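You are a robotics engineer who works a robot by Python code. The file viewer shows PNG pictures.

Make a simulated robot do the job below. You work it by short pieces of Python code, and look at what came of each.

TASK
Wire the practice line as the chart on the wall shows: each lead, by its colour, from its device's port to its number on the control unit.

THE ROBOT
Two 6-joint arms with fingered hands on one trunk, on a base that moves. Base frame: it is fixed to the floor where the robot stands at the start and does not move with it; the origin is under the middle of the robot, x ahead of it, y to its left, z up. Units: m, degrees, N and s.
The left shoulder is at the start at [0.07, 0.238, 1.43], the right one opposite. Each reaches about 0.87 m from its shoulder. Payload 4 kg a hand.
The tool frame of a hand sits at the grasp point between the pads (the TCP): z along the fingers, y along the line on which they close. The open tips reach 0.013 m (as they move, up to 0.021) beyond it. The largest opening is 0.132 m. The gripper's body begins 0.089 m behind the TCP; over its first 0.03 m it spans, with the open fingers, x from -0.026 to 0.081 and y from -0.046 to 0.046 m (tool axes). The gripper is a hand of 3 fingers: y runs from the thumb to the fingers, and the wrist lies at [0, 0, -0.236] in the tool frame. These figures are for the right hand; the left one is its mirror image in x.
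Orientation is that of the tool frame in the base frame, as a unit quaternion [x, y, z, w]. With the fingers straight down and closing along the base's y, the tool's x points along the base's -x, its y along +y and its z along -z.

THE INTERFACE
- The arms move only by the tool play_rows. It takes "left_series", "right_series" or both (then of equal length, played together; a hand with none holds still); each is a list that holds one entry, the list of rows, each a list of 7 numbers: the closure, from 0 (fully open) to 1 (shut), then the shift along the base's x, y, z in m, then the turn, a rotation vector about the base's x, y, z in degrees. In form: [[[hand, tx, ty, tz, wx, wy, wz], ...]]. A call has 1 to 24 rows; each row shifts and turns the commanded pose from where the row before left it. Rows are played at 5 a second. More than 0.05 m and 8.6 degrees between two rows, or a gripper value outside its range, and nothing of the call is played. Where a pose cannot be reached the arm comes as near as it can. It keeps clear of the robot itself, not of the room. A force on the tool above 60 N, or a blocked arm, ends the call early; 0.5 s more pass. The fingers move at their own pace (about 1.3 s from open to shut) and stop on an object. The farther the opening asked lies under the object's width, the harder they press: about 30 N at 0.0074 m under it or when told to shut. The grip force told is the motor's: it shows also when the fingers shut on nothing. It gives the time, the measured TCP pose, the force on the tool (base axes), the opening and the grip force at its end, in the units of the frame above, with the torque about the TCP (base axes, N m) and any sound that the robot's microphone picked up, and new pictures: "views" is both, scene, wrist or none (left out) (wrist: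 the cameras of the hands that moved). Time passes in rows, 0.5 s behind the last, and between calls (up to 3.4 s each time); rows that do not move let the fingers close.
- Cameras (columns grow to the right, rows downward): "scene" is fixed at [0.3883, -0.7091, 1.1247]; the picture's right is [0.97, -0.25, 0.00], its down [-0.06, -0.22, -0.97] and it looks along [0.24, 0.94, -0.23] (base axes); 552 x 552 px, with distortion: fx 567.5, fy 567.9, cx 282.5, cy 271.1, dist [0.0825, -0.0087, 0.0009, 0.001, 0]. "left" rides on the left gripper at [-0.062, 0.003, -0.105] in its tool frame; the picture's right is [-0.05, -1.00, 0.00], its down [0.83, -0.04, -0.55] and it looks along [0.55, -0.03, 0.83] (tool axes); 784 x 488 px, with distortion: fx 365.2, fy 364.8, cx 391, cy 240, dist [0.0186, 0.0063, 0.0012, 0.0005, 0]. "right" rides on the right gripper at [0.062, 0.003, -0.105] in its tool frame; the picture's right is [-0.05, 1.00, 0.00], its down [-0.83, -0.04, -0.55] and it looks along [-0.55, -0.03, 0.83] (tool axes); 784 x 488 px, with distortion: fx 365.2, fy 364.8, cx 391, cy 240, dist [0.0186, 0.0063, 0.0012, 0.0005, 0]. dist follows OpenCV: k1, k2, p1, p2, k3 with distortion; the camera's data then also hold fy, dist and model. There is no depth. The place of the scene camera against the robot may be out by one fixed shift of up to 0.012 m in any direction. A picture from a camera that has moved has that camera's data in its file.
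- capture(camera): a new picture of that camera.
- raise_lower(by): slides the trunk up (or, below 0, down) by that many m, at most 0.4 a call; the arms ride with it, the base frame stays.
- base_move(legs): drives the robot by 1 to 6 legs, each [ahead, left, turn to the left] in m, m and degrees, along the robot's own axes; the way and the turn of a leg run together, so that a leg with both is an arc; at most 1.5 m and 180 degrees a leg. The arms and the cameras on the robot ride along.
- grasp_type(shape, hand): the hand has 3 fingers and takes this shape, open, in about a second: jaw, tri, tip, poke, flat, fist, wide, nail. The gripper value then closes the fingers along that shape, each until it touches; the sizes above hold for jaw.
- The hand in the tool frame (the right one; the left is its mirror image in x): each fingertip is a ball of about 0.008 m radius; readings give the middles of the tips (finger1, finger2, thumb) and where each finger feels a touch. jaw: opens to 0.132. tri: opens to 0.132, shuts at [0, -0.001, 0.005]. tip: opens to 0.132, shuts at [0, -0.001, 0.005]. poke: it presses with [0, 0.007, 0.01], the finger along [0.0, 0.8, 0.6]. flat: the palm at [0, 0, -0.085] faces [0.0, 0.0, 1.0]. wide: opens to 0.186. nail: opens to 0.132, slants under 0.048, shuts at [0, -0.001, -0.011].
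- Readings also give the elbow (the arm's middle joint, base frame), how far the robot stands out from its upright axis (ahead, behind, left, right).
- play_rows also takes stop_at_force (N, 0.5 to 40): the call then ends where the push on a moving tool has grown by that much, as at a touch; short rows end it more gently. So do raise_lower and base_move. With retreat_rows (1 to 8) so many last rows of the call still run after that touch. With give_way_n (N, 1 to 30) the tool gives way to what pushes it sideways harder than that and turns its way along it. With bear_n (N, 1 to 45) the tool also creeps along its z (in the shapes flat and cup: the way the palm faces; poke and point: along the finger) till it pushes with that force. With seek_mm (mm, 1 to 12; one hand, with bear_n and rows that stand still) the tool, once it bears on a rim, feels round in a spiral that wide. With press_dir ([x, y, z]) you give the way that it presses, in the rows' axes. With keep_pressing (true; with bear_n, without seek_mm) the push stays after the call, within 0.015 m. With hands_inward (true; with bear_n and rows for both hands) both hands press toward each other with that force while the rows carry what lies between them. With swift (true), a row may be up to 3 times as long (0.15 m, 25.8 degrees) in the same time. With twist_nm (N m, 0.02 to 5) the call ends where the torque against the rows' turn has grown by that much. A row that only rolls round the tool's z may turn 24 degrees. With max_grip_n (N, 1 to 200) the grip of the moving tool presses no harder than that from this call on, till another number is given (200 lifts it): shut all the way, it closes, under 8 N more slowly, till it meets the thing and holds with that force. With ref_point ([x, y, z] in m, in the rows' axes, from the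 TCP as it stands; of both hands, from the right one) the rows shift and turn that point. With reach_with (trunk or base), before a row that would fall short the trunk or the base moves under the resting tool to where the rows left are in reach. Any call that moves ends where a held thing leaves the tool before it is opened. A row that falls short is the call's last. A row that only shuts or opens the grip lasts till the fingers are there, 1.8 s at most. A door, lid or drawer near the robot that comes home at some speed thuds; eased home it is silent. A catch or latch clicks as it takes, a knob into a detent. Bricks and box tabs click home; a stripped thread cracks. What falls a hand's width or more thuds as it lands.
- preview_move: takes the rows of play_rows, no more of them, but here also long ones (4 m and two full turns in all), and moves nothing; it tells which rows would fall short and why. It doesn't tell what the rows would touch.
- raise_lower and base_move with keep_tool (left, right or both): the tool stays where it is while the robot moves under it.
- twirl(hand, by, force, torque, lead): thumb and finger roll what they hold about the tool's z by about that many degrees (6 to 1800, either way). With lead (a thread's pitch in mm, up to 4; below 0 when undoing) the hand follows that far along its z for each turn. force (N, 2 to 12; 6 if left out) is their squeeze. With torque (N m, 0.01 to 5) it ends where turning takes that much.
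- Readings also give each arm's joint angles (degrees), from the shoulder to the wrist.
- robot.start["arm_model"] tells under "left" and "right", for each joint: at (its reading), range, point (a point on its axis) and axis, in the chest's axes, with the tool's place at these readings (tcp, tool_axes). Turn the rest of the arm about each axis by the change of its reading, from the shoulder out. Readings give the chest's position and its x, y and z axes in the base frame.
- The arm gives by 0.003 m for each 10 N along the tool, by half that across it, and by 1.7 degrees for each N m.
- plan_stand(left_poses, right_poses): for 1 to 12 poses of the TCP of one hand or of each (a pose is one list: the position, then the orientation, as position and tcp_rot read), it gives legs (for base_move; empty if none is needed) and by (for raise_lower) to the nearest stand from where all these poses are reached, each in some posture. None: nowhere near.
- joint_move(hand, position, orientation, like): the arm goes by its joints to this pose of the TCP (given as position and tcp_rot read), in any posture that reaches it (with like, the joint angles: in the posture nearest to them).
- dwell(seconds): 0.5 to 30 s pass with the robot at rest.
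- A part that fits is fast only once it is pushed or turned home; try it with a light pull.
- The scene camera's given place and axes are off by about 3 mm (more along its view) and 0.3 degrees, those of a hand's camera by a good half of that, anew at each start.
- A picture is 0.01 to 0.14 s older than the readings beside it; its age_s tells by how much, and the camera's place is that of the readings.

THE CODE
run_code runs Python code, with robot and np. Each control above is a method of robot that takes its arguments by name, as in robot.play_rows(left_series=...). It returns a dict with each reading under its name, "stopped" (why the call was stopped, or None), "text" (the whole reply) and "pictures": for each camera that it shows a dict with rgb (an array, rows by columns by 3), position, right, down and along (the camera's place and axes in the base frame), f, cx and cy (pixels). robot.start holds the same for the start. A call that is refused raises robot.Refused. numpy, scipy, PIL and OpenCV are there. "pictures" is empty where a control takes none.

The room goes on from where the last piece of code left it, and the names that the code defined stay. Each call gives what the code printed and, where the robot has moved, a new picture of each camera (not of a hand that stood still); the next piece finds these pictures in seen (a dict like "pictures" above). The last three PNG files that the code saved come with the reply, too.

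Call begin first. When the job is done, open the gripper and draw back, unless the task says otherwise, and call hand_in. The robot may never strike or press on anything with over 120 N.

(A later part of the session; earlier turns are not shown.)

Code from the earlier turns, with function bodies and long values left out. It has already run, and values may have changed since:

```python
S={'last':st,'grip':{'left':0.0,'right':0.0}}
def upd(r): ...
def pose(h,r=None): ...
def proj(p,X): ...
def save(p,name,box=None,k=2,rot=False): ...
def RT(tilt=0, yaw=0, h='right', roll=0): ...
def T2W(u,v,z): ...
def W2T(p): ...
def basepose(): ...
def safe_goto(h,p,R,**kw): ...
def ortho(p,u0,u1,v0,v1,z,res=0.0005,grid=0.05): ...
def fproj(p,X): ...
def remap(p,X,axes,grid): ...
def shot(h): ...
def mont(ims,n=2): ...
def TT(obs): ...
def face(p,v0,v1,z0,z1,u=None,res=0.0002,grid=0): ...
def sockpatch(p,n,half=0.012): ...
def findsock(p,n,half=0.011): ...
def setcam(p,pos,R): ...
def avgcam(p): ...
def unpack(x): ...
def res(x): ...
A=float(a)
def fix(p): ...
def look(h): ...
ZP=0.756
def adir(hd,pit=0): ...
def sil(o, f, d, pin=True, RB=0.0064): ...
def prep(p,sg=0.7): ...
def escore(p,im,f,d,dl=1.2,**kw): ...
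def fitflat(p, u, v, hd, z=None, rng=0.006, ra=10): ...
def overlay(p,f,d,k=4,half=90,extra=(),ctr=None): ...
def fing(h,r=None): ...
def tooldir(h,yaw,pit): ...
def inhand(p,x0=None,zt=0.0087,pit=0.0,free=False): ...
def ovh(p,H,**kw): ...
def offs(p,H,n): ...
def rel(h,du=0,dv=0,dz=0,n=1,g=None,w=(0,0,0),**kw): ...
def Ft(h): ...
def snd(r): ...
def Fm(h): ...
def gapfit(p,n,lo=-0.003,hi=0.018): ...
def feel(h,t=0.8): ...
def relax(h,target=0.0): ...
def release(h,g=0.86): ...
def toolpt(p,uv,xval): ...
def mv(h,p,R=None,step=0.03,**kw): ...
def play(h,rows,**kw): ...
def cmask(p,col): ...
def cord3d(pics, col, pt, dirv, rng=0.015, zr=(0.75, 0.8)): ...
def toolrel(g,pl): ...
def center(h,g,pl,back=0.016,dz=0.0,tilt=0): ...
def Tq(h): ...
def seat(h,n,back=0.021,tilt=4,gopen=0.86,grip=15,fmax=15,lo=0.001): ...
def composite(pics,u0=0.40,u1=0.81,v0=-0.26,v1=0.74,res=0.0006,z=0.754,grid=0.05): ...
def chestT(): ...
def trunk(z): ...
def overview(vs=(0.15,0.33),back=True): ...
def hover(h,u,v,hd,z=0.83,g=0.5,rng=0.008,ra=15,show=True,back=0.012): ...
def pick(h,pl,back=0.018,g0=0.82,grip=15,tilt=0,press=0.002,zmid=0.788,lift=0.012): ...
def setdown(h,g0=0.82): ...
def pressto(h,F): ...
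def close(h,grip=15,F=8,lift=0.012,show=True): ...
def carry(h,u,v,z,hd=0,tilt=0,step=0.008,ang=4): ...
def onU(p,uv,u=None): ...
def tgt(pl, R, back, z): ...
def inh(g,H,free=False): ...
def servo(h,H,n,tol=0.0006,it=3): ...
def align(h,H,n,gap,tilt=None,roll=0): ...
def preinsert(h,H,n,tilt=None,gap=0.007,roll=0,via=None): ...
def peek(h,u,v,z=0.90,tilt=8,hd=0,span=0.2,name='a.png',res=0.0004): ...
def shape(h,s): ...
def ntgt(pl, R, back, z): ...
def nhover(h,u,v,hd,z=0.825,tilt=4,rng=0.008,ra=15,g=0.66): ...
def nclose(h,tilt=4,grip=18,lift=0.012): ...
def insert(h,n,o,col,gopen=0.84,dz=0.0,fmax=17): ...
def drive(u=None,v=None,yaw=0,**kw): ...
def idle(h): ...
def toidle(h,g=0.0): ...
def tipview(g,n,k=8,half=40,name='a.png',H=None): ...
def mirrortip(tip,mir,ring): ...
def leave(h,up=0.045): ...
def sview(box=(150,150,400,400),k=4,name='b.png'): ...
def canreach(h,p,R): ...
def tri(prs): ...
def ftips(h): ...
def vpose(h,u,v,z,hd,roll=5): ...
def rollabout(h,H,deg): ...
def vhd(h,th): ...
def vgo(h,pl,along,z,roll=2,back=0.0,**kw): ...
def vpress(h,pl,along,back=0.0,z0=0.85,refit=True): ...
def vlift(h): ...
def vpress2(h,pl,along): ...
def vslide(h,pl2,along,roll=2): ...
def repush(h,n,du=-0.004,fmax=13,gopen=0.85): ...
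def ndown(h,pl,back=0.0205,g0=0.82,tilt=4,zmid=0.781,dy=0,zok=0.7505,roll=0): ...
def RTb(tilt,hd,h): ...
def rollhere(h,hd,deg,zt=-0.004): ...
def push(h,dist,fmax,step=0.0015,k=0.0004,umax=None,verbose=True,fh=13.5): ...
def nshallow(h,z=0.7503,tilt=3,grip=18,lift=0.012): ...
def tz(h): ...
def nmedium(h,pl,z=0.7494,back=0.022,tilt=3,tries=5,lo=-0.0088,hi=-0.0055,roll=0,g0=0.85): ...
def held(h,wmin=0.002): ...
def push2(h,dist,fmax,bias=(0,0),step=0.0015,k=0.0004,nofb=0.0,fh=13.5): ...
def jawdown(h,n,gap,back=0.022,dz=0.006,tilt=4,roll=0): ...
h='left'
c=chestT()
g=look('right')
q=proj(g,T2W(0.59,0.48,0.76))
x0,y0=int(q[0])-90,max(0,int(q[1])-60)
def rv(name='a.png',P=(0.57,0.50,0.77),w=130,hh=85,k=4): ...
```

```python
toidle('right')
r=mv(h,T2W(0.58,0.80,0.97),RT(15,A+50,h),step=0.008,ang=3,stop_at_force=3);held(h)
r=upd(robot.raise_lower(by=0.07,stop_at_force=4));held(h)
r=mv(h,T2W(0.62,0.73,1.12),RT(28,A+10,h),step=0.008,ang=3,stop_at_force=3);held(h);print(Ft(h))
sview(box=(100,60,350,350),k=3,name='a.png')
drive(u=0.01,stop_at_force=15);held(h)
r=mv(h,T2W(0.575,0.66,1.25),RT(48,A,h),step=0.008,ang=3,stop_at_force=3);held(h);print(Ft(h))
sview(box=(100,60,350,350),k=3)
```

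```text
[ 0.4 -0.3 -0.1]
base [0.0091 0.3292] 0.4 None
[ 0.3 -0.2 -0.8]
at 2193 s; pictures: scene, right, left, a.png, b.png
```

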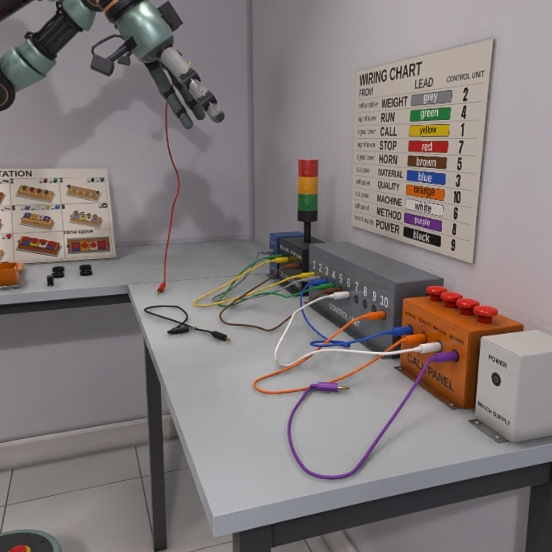

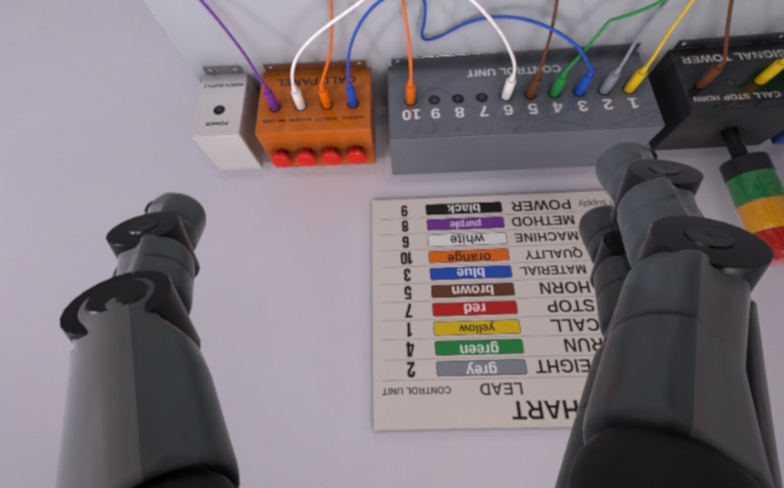

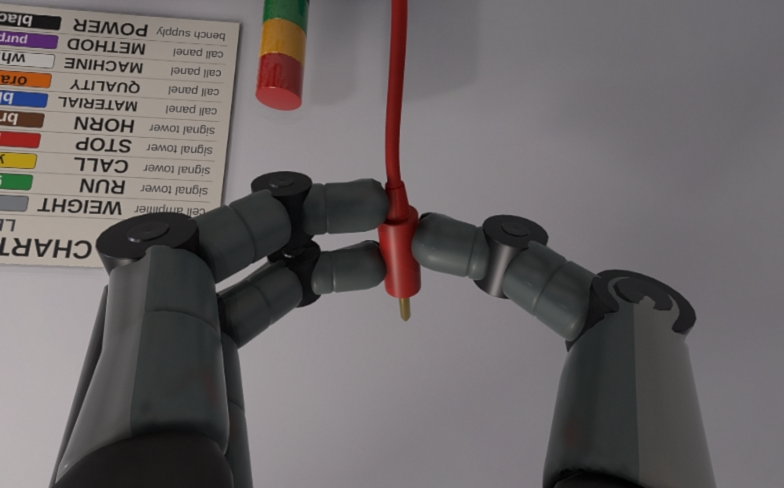

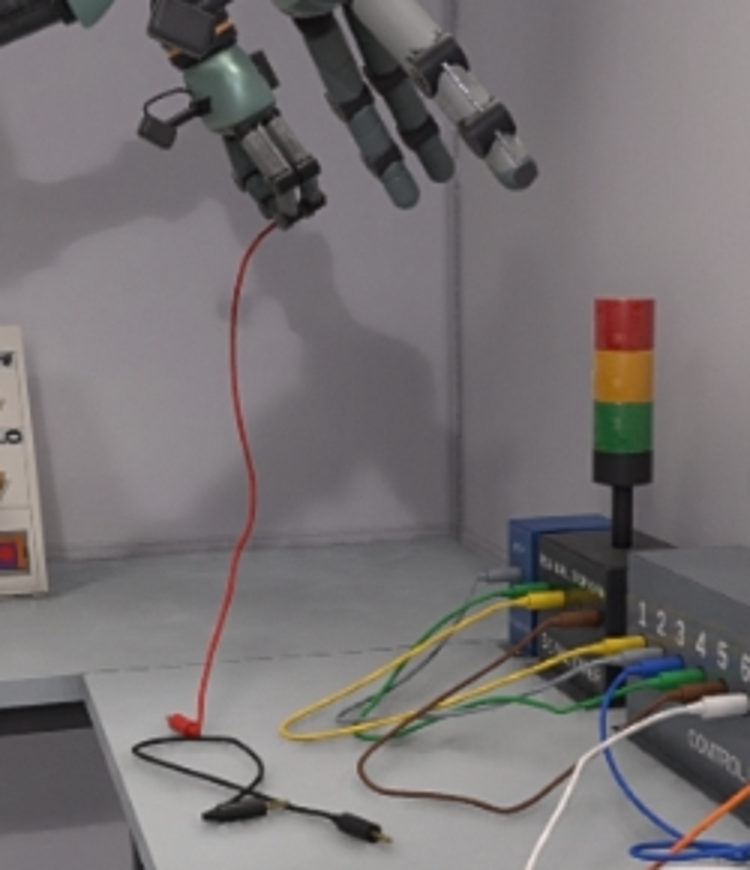

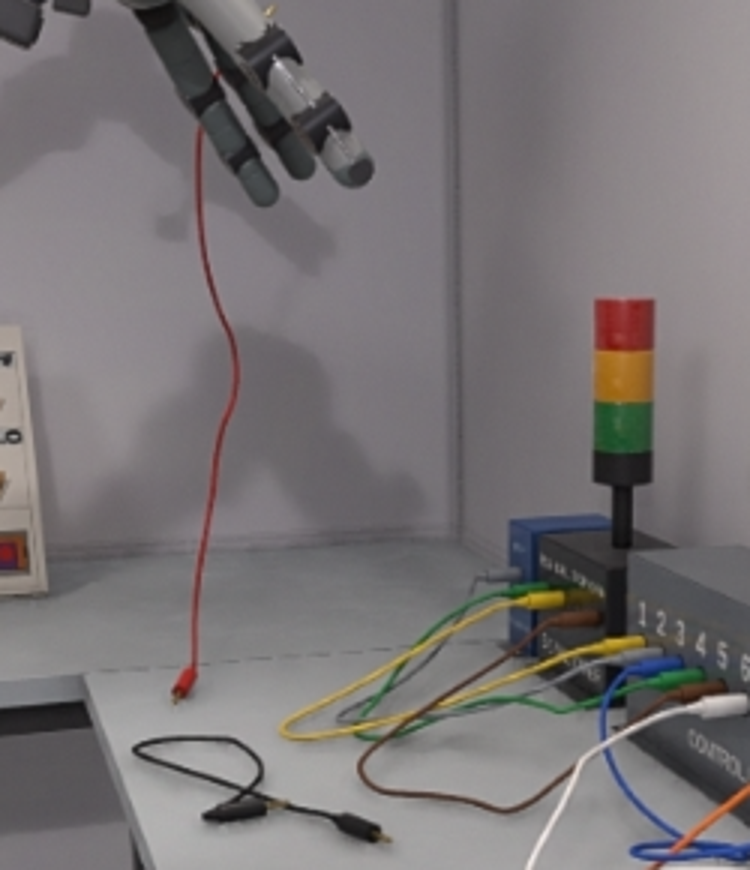

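```python
r=mv(h,T2W(0.61,0.64,1.265),RT(50,A,h),step=0.008,ang=3,stop_at_force=3);held(h)
r=mv(h,T2W(0.64,0.65,1.20),RT(42,A,h),step=0.008,ang=3,stop_at_force=3);held(h)
sview(box=(100,160,350,350),k=3,name='a.png')
drive(u=0.10,stop_at_force=15);held(h)
r=mv(h,T2W(0.71,0.69,1.12),RT(28,A+20,h),step=0.008,ang=3,stop_at_force=3);held(h)
r=upd(robot.raise_lower(by=-0.13,stop_at_force=4));held(h);print(W2T(pose(h)[0]))
sview(box=(100,160,350,350),k=3)
```

```text
base [0.0991 0.3279] 0.2 None
[0.7073 0.6904 0.9924]
at 2217 s; pictures: scene, right, left, a.png, b.png
```

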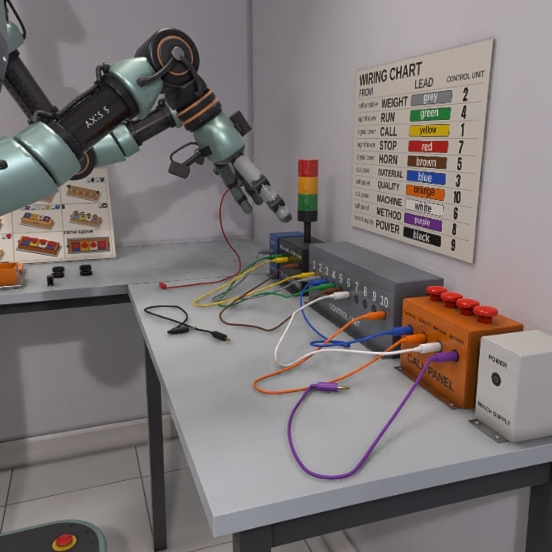

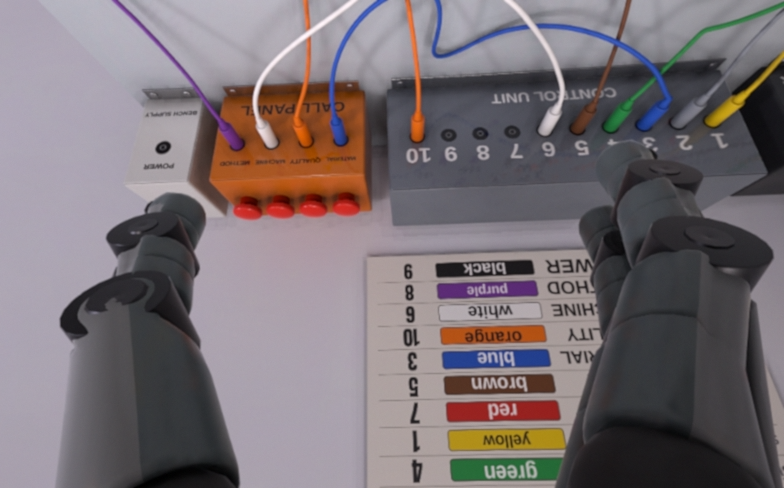

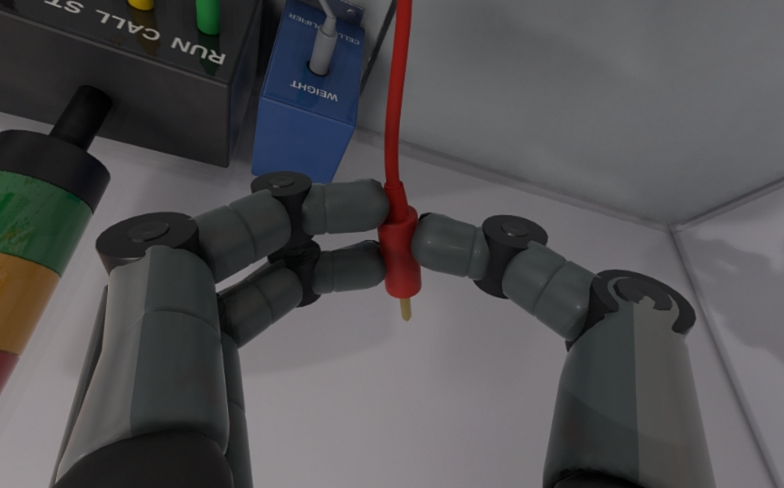

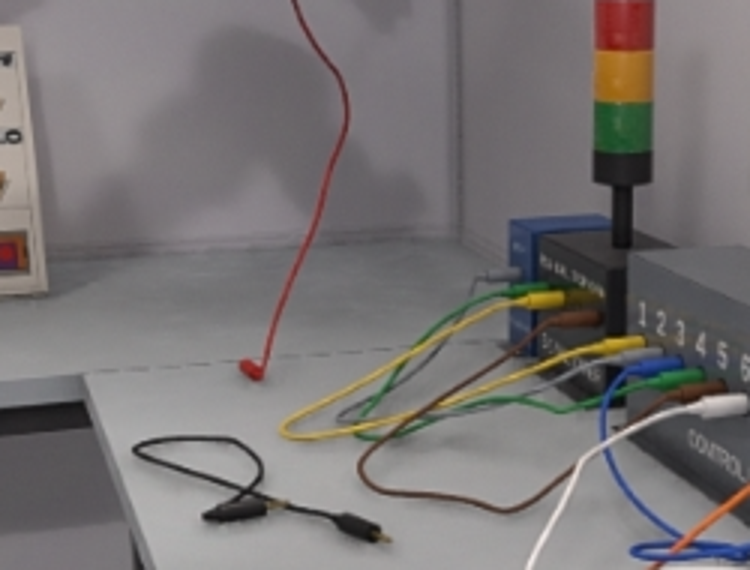

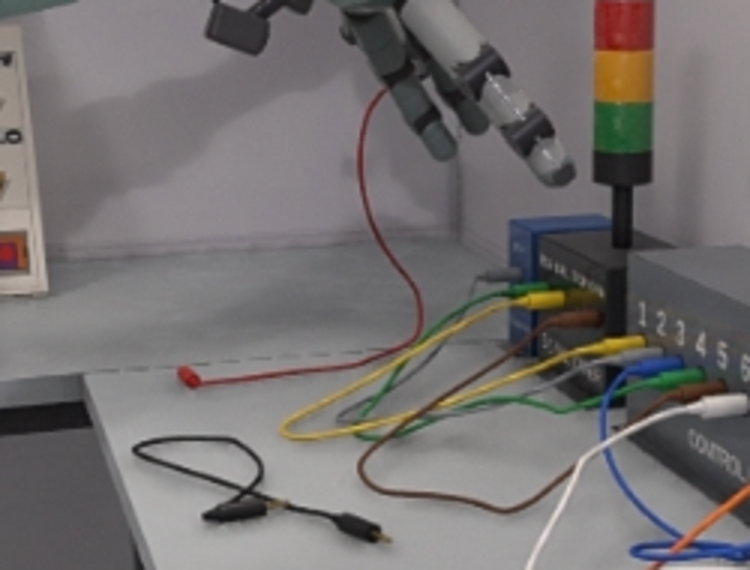

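```python
r=mv(h,T2W(0.69,0.78,0.93),RT(15,A+60,h),step=0.008,ang=4,stop_at_force=3);held(h)
sview(box=(100,160,350,350),k=3,name='a.png')
r=mv(h,T2W(0.65,0.85,0.86),RT(6,A+90,h),step=0.008,ang=4,stop_at_force=3);held(h);fing(h)
sview(box=(100,160,350,350),k=3);print(chestT())
```

```text
w 0.0064 gf 12.7 tips [[-0.0119, 0.0099, -0.012], [0.012, 0.0089, -0.0108], [0.0, -0.0141, -0.012]] touch [[-0.0087, 0.0055, -0.0117], [0.0116, 0.0034, -0.0114], [0.0009, -0.0067, -0.0121]]
[0.0991 0.3293 1.3492]
at 2228 s; pictures: scene, left, a.png, b.png
```

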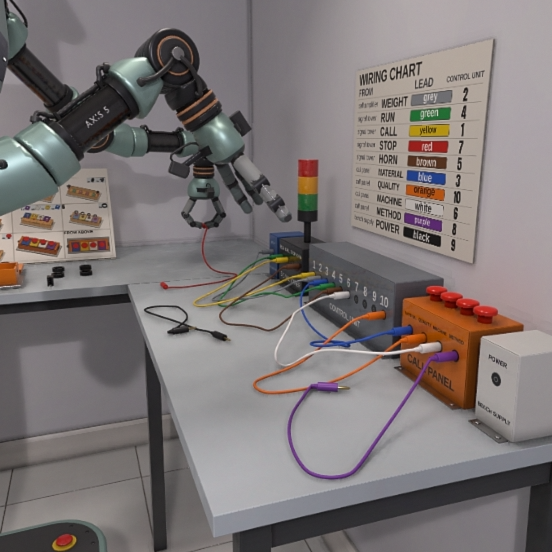

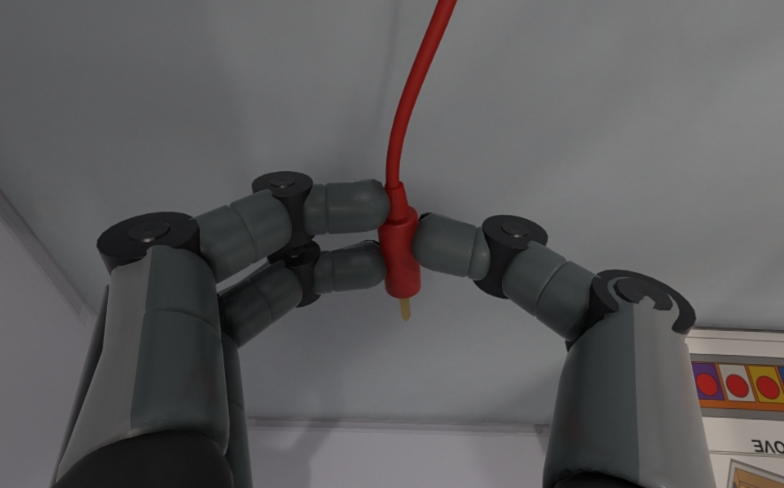

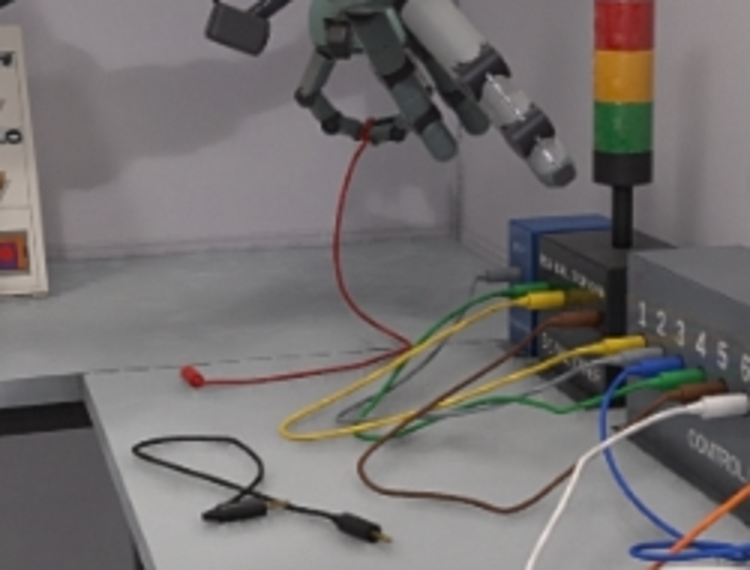

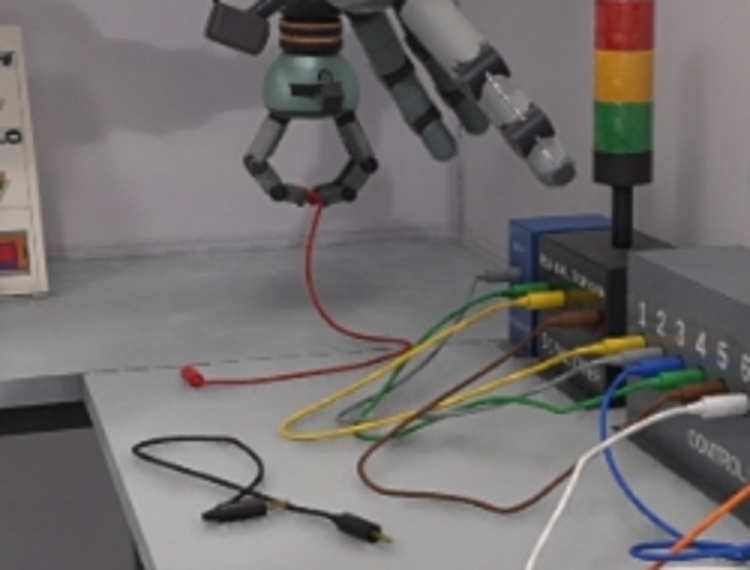

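```python
trunk(1.32)
r=mv(h,T2W(0.60,0.875,0.772),RT(3,A+100,h),step=0.007,ang=4,stop_at_force=3);held(h)
r=rel(h,dz=-0.028,n=12,stop_at_force=2.5);feel(h,0.5)
play(h,[[0.83,0,0,0,0,0,0]]*2);upd(robot.dwell(seconds=0.8));feel(h,0.5)
g=look(h);c=W2T(g['tp']);pl=fitflat(g,c[0]+0.006*np.cos(np.radians(103)),c[1]+0.006*np.sin(np.radians(103)),103,rng=0.006,ra=10);print(pl,toolrel(g,pl))
d=adir(pl[2]);save(overlay(g,T2W(pl[0],pl[1],ZP)+0.015*d,d,k=3,half=130),'a.png',k=1)
```

```text
touch stop stopped in row 12 
[0.6013 0.8742 0.7463] Fm [ 0.1 -0.   1.2] T [-0.01  0.   -0.02] gf 12.6 w 0.0065 []
[0.6007 0.8757 0.7464] Fm [-1.  -0.3  1.8] T [-0.03 -0.03  0.01] gf 0.2 w 0.0222 []
(np.float64(0.5953975740007238), np.float64(0.8814206255008221), np.float64(105.39552991002387), np.float64(0.45355978977363715)) front 22.2 lat@tcp -3.6 z -8.5 yaw -5.5
at 2240 s; pictures: scene, right, left, a.png
```

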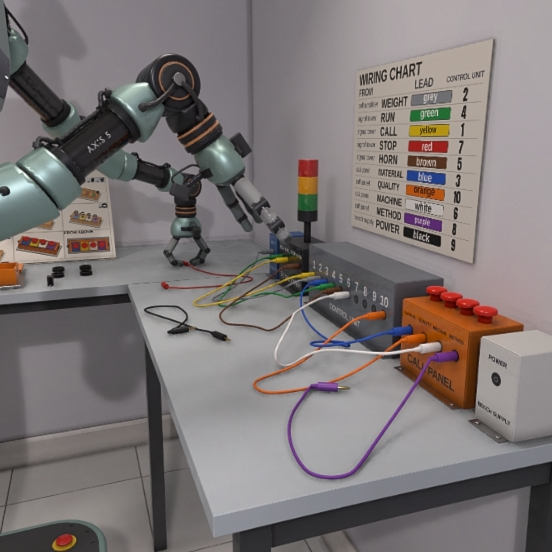

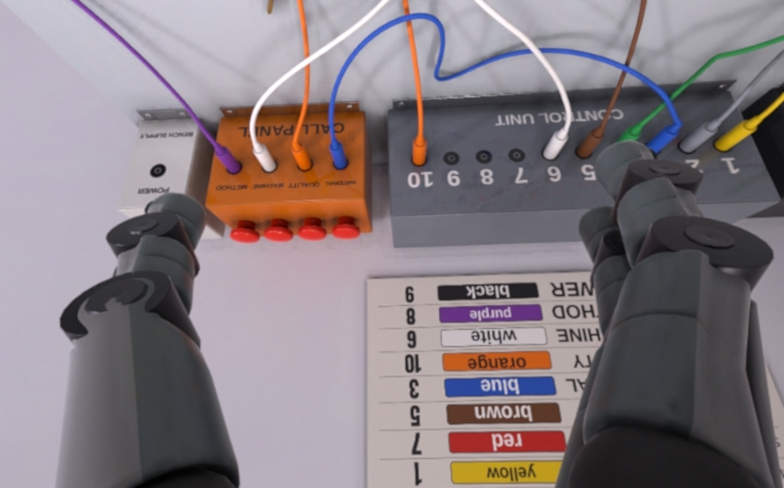

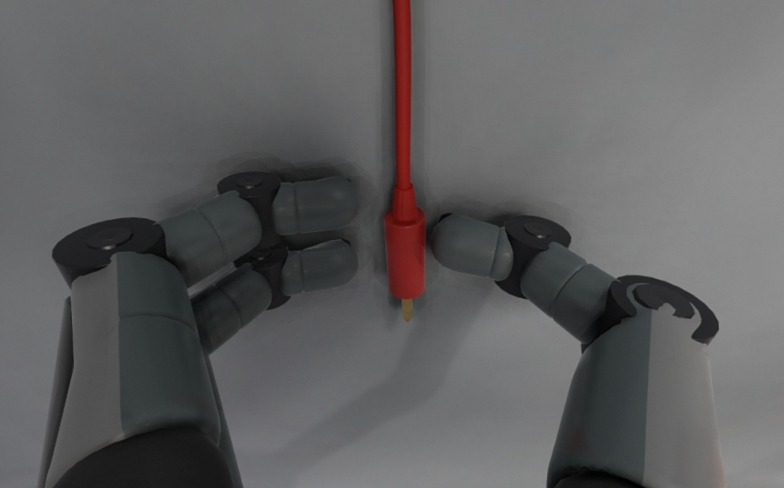

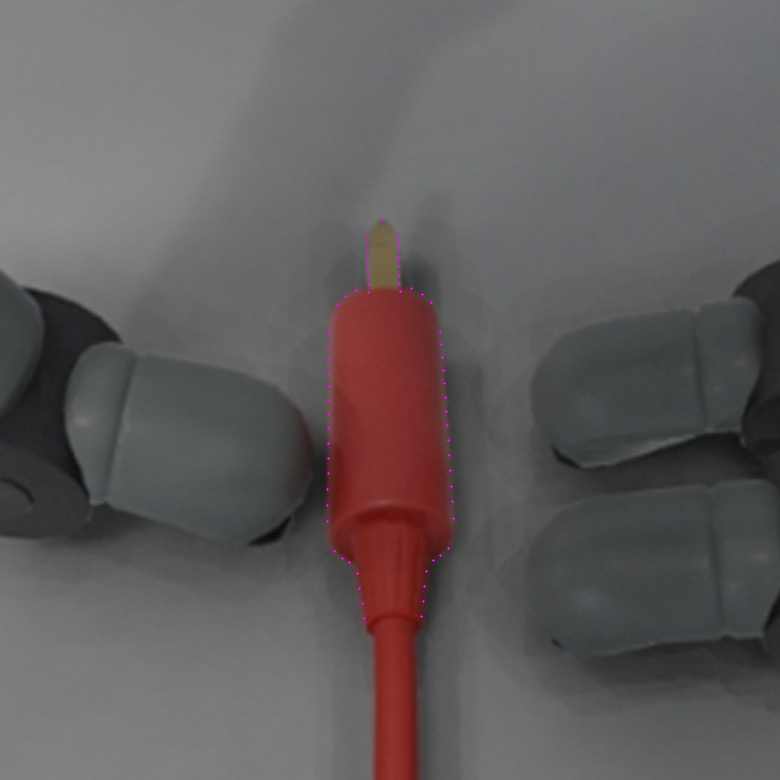

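```python
rel(h,dz=0.002,n=1)
HL=nmedium(h,pl,z=0.7494,back=0.022,tilt=3);print(tz(h))
```

```text
0 z 0.7508 tz -0.0065 w 0.0039 gf 17.7 [-0.1  0.1  0.2]
  w 0.0043 gf 18.8 tips [[-0.0115, 0.009, -0.0103], [0.0122, 0.0093, -0.0117], [-0.0002, -0.0128, -0.0116]] touch [[-0.0074, 0.0042, -0.0059], [0.0128, 0.004, -0.0055], [0.0023, -0.0076, -0.0064]]
zt -0.004133333333333333 inhand [23.7246 -2.4772 -0.1187] 0.37 free [25.0243 -2.5496  0.0314 -1.3201  0.6478] 0.38
-0.005933333333333333
at 2246 s; pictures: scene, left, a.png
```

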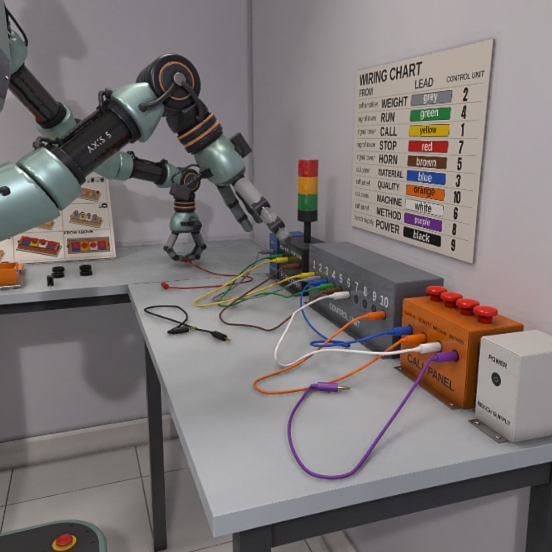

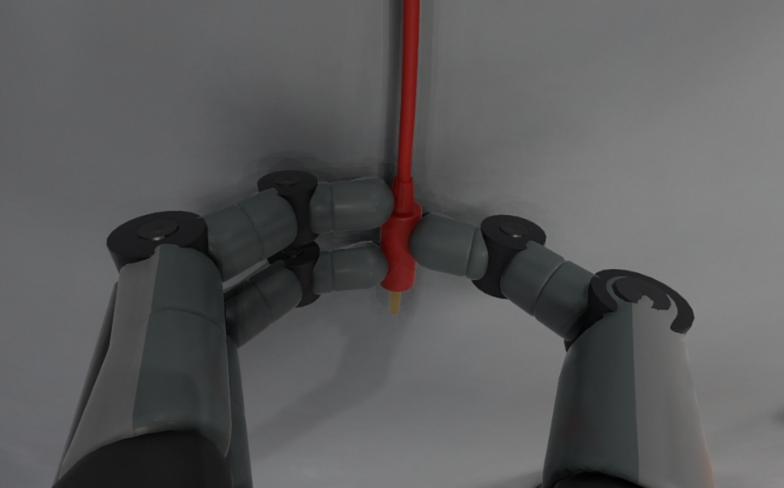

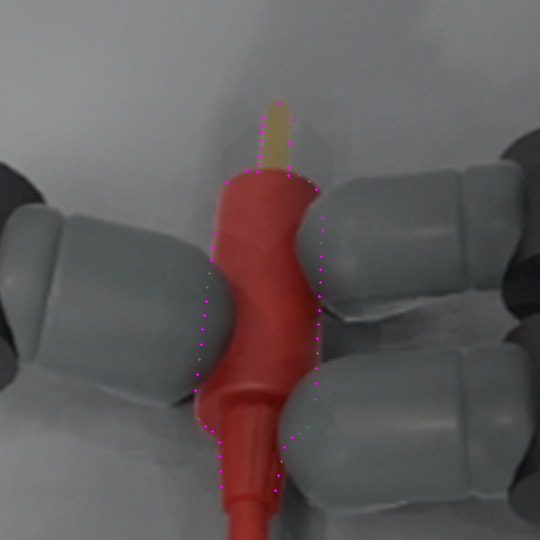

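```python
carry(h,0.62,0.84,0.84,85,4)
carry(h,0.63,0.72,0.93,40,12)
carry(h,0.62,0.60,0.93,0,12)
sview(box=(100,160,350,350),k=3,name='a.png')
drive(u=0.17,v=0.27,stop_at_force=15);held(h);fing(h);print(W2T(pose(h)[0]))
carry(h,0.71,0.515,0.865,0,4)
g=look(h);HL=inh(g,HL);Hf=inh(g,HL,True);print(HL['x'],HL['sc'],Hf['x'],Hf['sc']);fing(h)
sview(box=(100,160,350,350),k=3)
```

```text
carry [ 0.2 -0.2 -1. ] 0.0037;  carry [-0.6  0.1  0.5] 0.0035;  carry [ 0.6  0.5 -0.5] 0.0035;base [0.1666 0.267 ] -0.0 None
  w 0.0039 gf 18.0 tips [[-0.0115, 0.009, -0.0103], [0.0122, 0.0093, -0.0117], [-0.0002, -0.0128, -0.0116]] touch [[-0.0077, 0.0036, -0.005], [0.0126, 0.0038, -0.0058], [0.0019, -0.0068, -0.0072]]
[0.6916 0.5419 0.9295]
  carry [ 0.1 -0.4 -0.6] 0.0039;[24.8689 -2.7043  0.4053] 0.39476448816184095 [22.7541 -2.4723 -0.1253 -4.8173 -0.3403] 0.41482657547985197
  w 0.0039 gf 18.0 tips [[-0.0115, 0.009, -0.0103], [0.0122, 0.0093, -0.0117], [-0.0002, -0.0128, -0.0116]] touch [[-0.0078, 0.0041, -0.0046], [0.0133, 0.004, -0.0056], [0.0015, -0.0076, -0.0066]]
at 2264 s; pictures: scene, right, left, a.png, b.png
```

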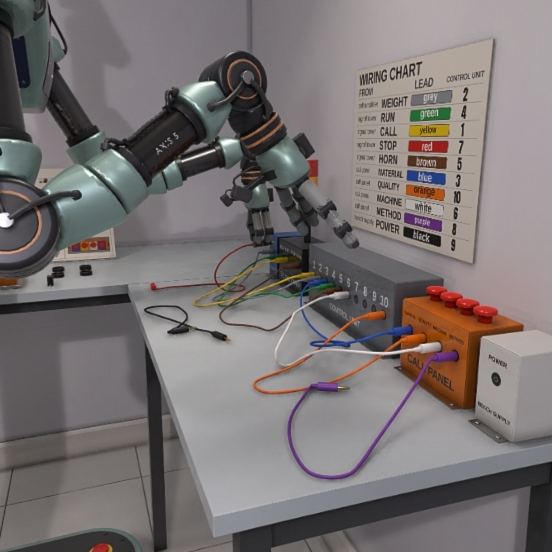

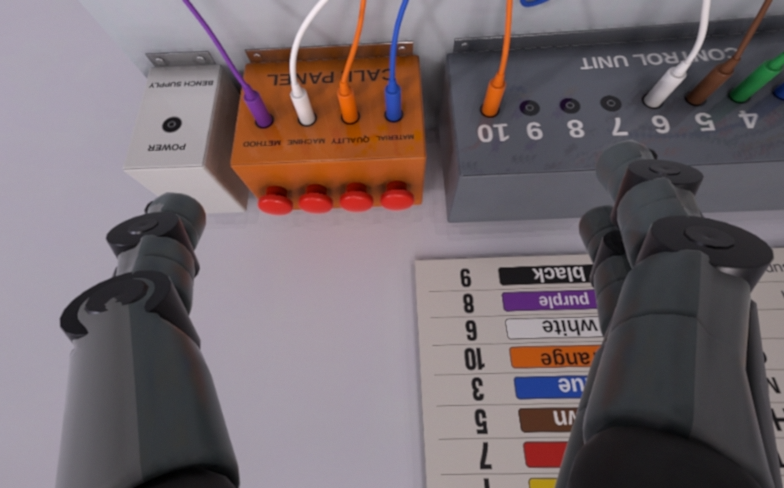

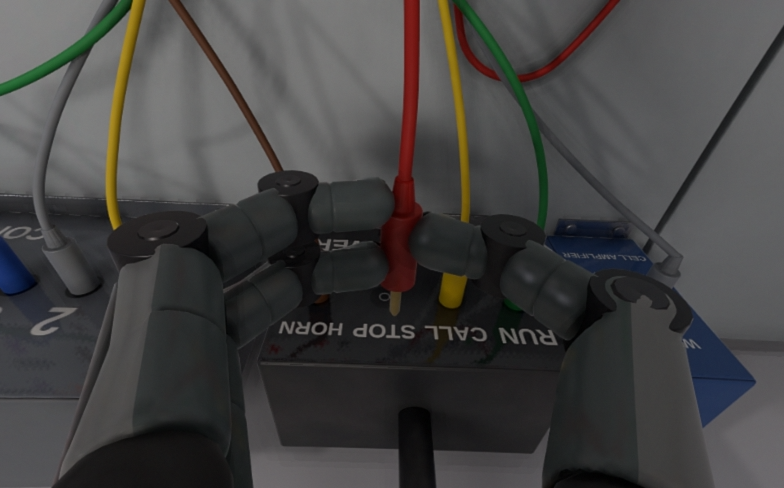

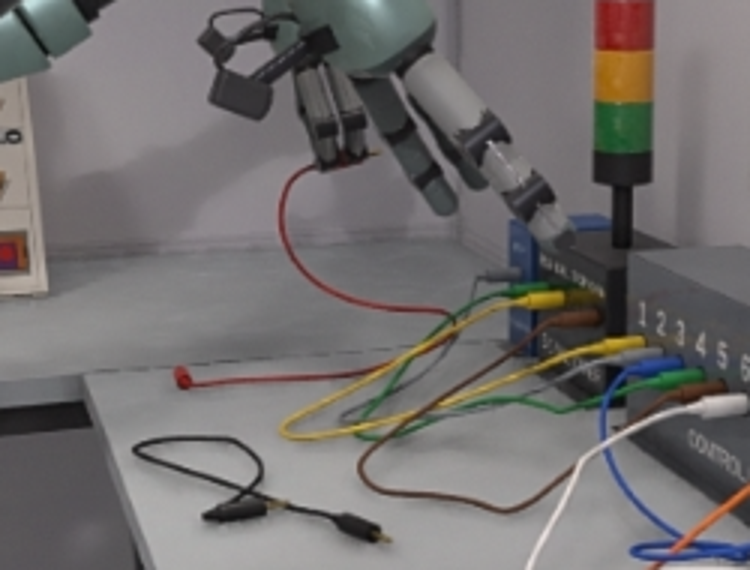

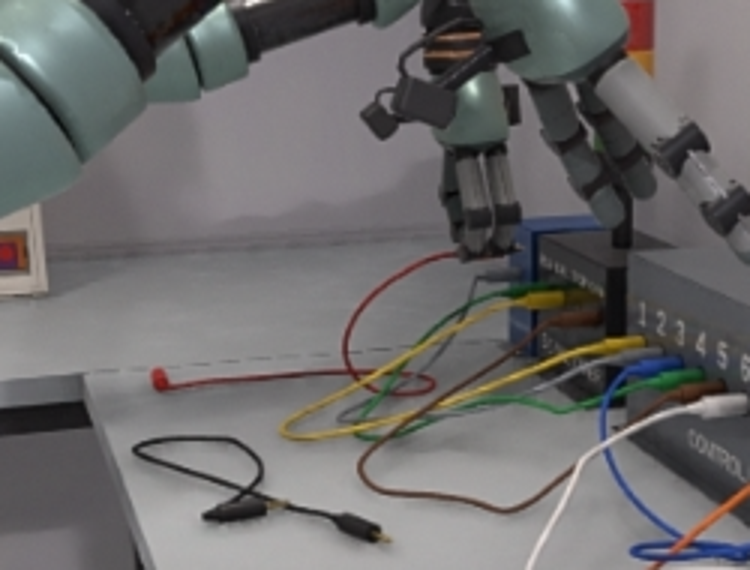

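```python
HL['pit']=-1.5;HL['zt']=-0.0042
HL,o=preinsert(h,HL,'STOP',tilt=3,gap=0.008,roll=-1.5,via=(-0.004,0,0.02))
g=look(h);tipview(g,'STOP',H=HL,name='b.png');print(Fm(h),Tq(h))
```

```text
socket-tip mm (u,v,z) [9.5  0.28 0.01] ring [ 0.2  -0.59  0.88] yaw 0.1 pitch 1.5
[23.638  -2.5165 -0.154 ] 0.4 free [23.5305 -2.5048 -0.138  -3.5848 -0.1138] 0.4 [-0.2  0.2 -0.4]
  w 0.004 gf 17.9 tips [[-0.0115, 0.009, -0.0103], [0.0122, 0.0093, -0.0117], [-0.0002, -0.0128, -0.0116]] touch [[-0.0088, 0.0036, -0.0051], [0.0127, 0.0037, -0.0055], [0.0026, -0.0067, -0.0071]]
[-0.2  0.2 -0.4] [-0.01  0.01  0.  ]
at 2267 s; pictures: scene, left, a.png, b.png
```

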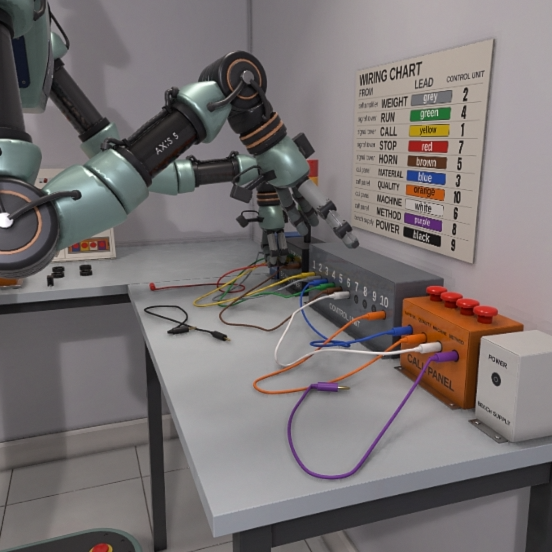

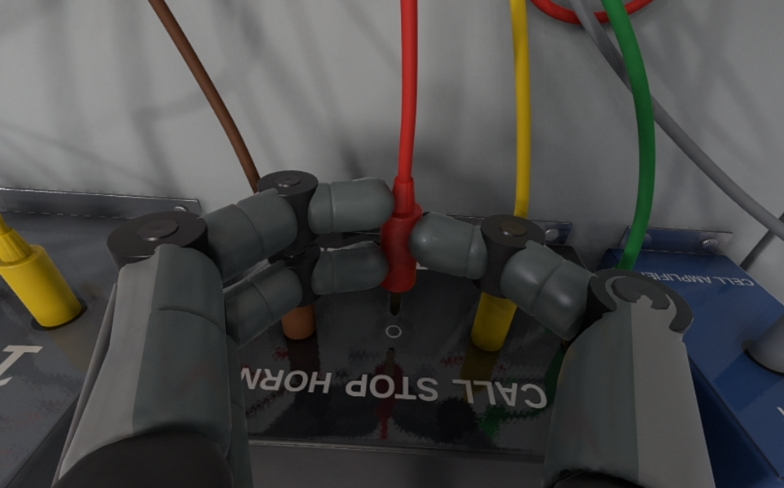

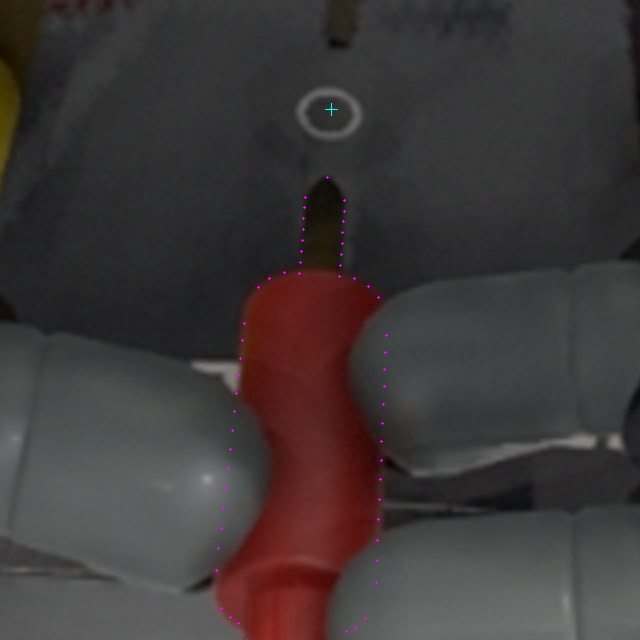

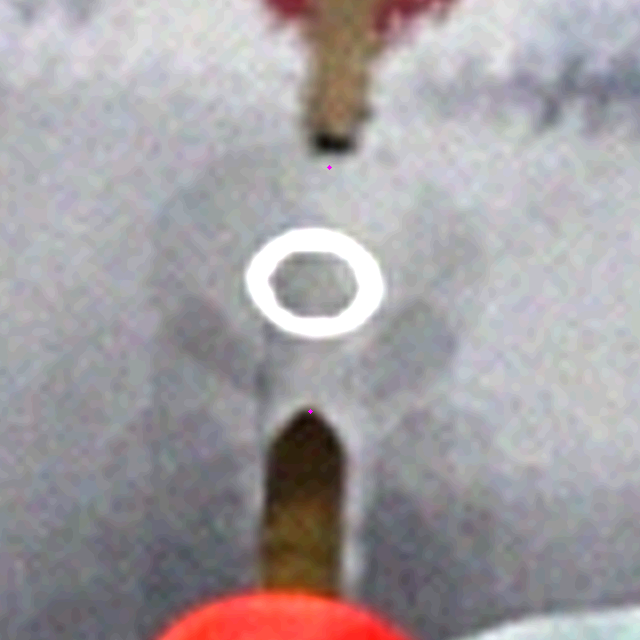

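```python
o=mirrortip((310,408),(332,162),(314,283))
rel(h,du=o[0]-0.0025,dv=o[1],dz=o[2]*0.5,n=3,stop_at_force=4);feel(h,0.5)
snap=push2(h,0.014,6,nofb=0.004)
g=look(h);fing(h);save(g,'a.png',box=(230,150,570,400),k=3,rot=True)
```

```text
socket-tip [ 9.59  0.37 -0.2 ]
touch stop stopped in row 3 (
[0.7506 0.513  0.8158] Fm [-0.5  1.1  1. ] T [-0.05 -0.02 -0.03] gf 17.6 w 0.004 []
   750.7:-3,1,2[-0.05] 753.1:-2,1,3[-0.04] 754.3:-1,1,3[-0.04] 755.6:-1,1,3[-0.03] 755.5:-0,0,1[0.01] 756.5:-3,0,0[0.00] 756.2:-5,-0,0[-0.03] 759.0:-4,1,1[-0.04] 760.0:-4,-0,1[-0.06] 761.1:-5,-1,1[-0.02] 761.5:-7,0,1[0.04] T [0.   0.03 0.04]
  w 0.0039 gf 18.1 tips [[-0.012, 0.0092, -0.0108], [0.0126, 0.0091, -0.0098], [-0.0002, -0.0128, -0.0116]] touch [[-0.0063, 0.0042, -0.0069], [0.0149, 0.0037, -0.005], [0.0022, -0.0077, -0.0053]]
at 2279 s; pictures: scene, left, a.png
```

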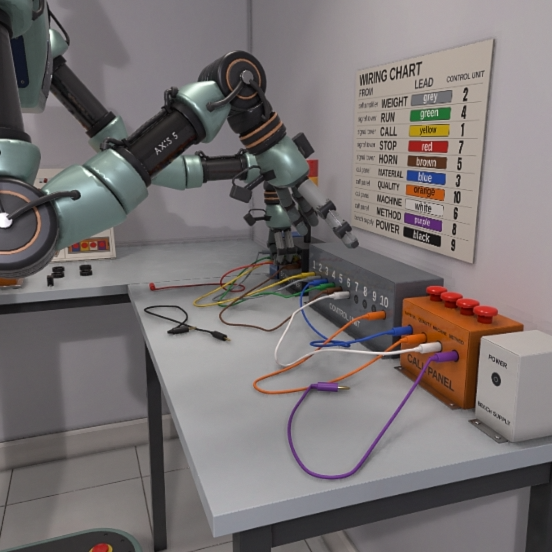

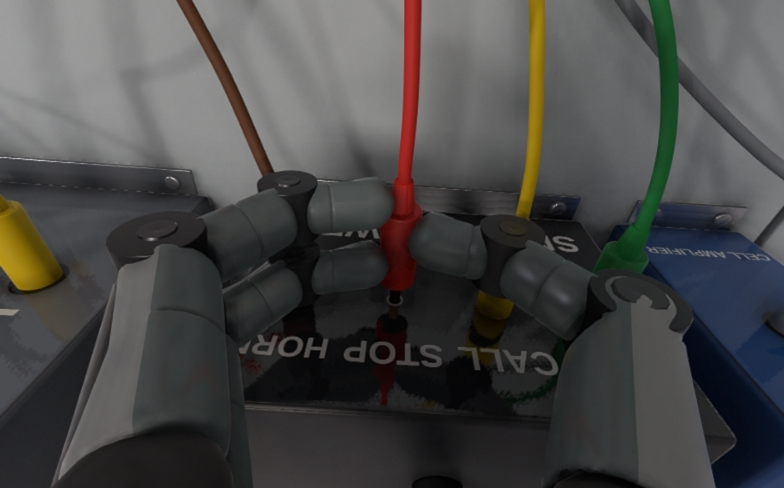

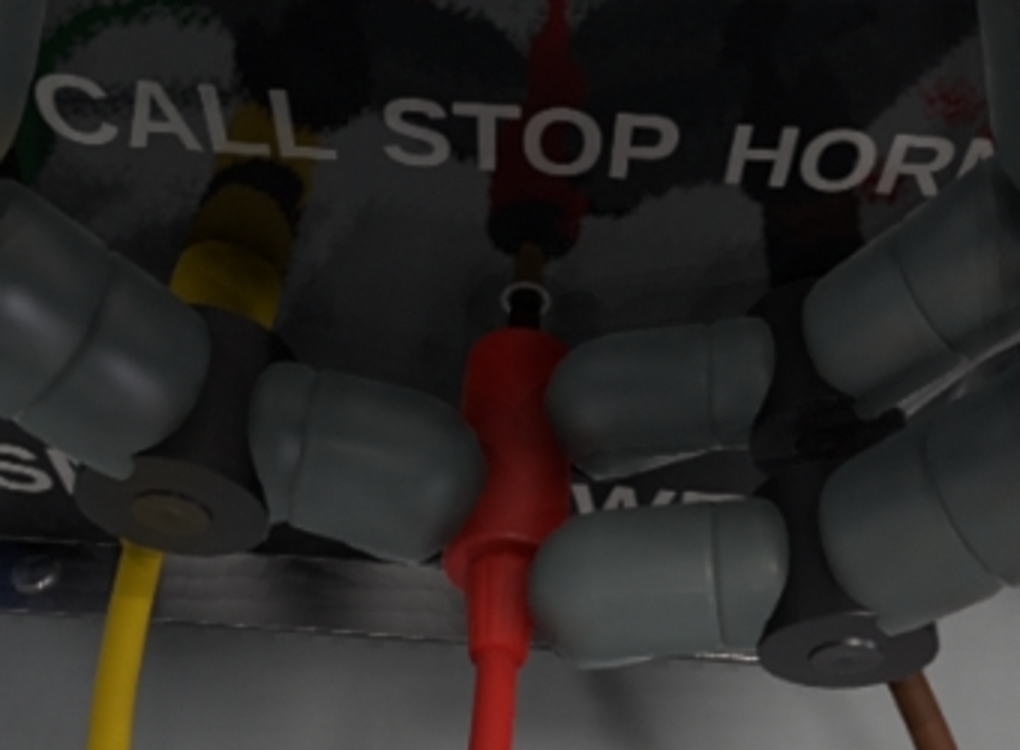

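```python
rollabout(h,HL,1.0)
snap=push2(h,0.006,9,step=0.001);feel(h,0.5)
```

```text
F [-6.3 -0.2  1.3]
   763.0:-7,-0,2[-0.09] 763.4:-8,0,1[-0.05] 763.1:-10,-0,1[-0.03] T [-0.11  0.   -0.03]
[0.7633 0.513  0.8171] Fm [-9.7 -0.3  1. ] T [-0.09 -0.    0.  ] gf 18.1 w 0.0034 []
at 2283 s; pictures: scene
```

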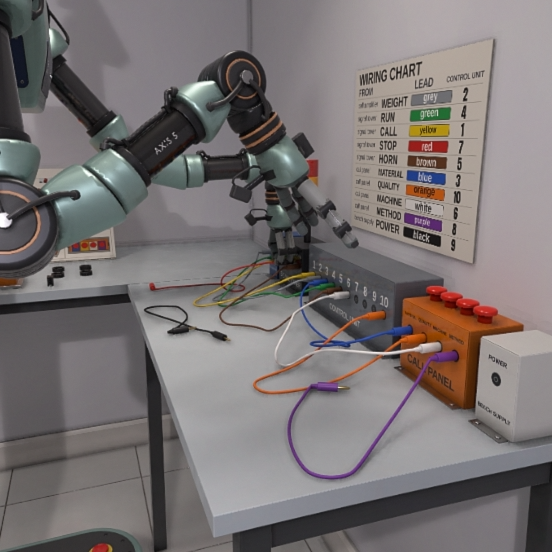

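```python
release(h,0.87);upd(robot.dwell(seconds=0.5));feel(h,0.5)
g=look(h);x,sc_,fd_=gapfit(g,'STOP',0.004,0.016);print(x,sc_);save(overlay(g,*fd_,k=3),'a.png',k=1)
zt_=-W2T(pose(h)[1].apply([0,0,1]));rel(h,-0.001,0,0.012,n=4,stop_at_force=3);rel(h,-0.004,0,0.04,n=4,stop_at_force=3)
g=look(h);x,sc_,fd_=gapfit(g,'STOP',0.004,0.016);print(x,sc_);save(overlay(g,*fd_,k=3),'b.png',k=1)
```

```text
[0.7637 0.5136 0.8185] Fm [-0.4 -0.7  2.6] T [ 0.1  -0.03 -0.01] gf 0.0 w 0.0169 []
[ 9.3378  0.1112 -0.2533] 0.5306737688288354
[10.3483  0.044  -0.1642] 0.5702520214151917
at 2291 s; pictures: scene, left, a.png, b.png
```

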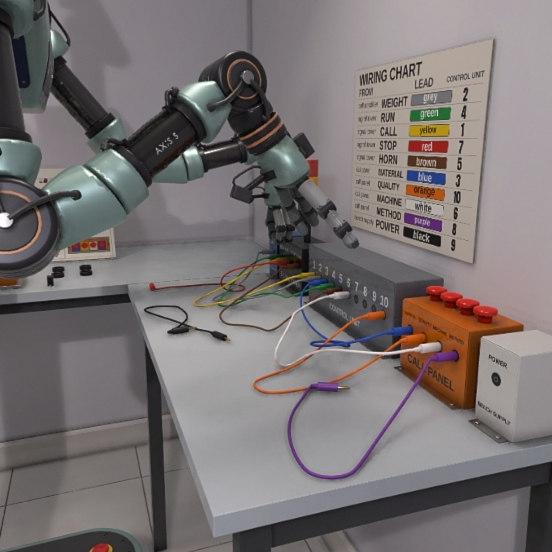

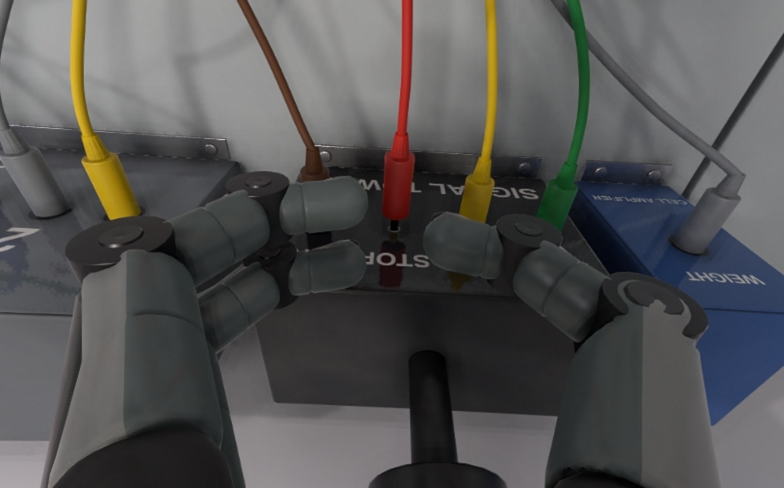

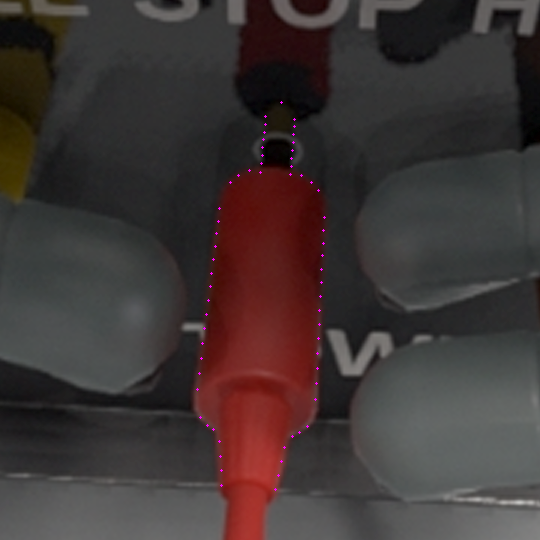

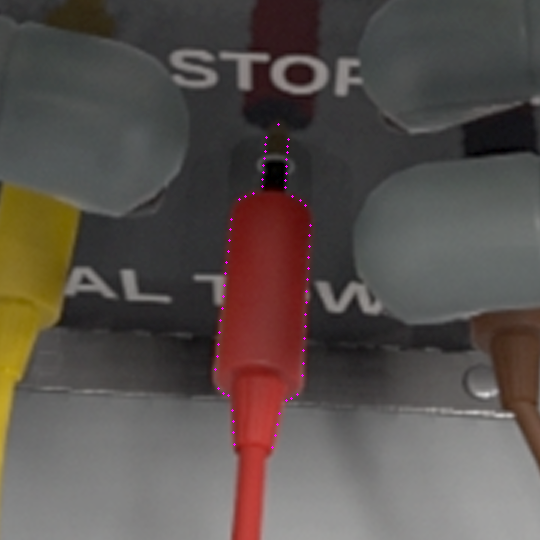

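```python
rel(h,-0.012,0,0.005,n=2);shape(h,'jaw');play(h,[[0.85,0,0,0,0,0,0]]*3);upd(robot.dwell(seconds=0.6));print(S['last'][h+'_gripper_width'])
gp=jawdown(h,'STOP',0.0098,back=0.022,dz=0.004,tilt=4,roll=-2)
save(look(h),'a.png',box=(230,150,570,400),k=3,rot=True)
```

```text
0.0194
gap [10.1681  0.645  -0.0507] 0.58
[0.7637 0.5152 0.8244] Fm [ 0.1  0.2 -0.2] T [ 0.    0.02 -0.01] gf 0.2 w 0.0194 []
  w 0.0194 gf 0.2 tips [[-0.012, 0.017, 0.0053], [0.0112, 0.0181, 0.0051], [-0.0003, -0.0194, 0.0037]] touch None
at 2301 s; pictures: scene, left, a.png
```

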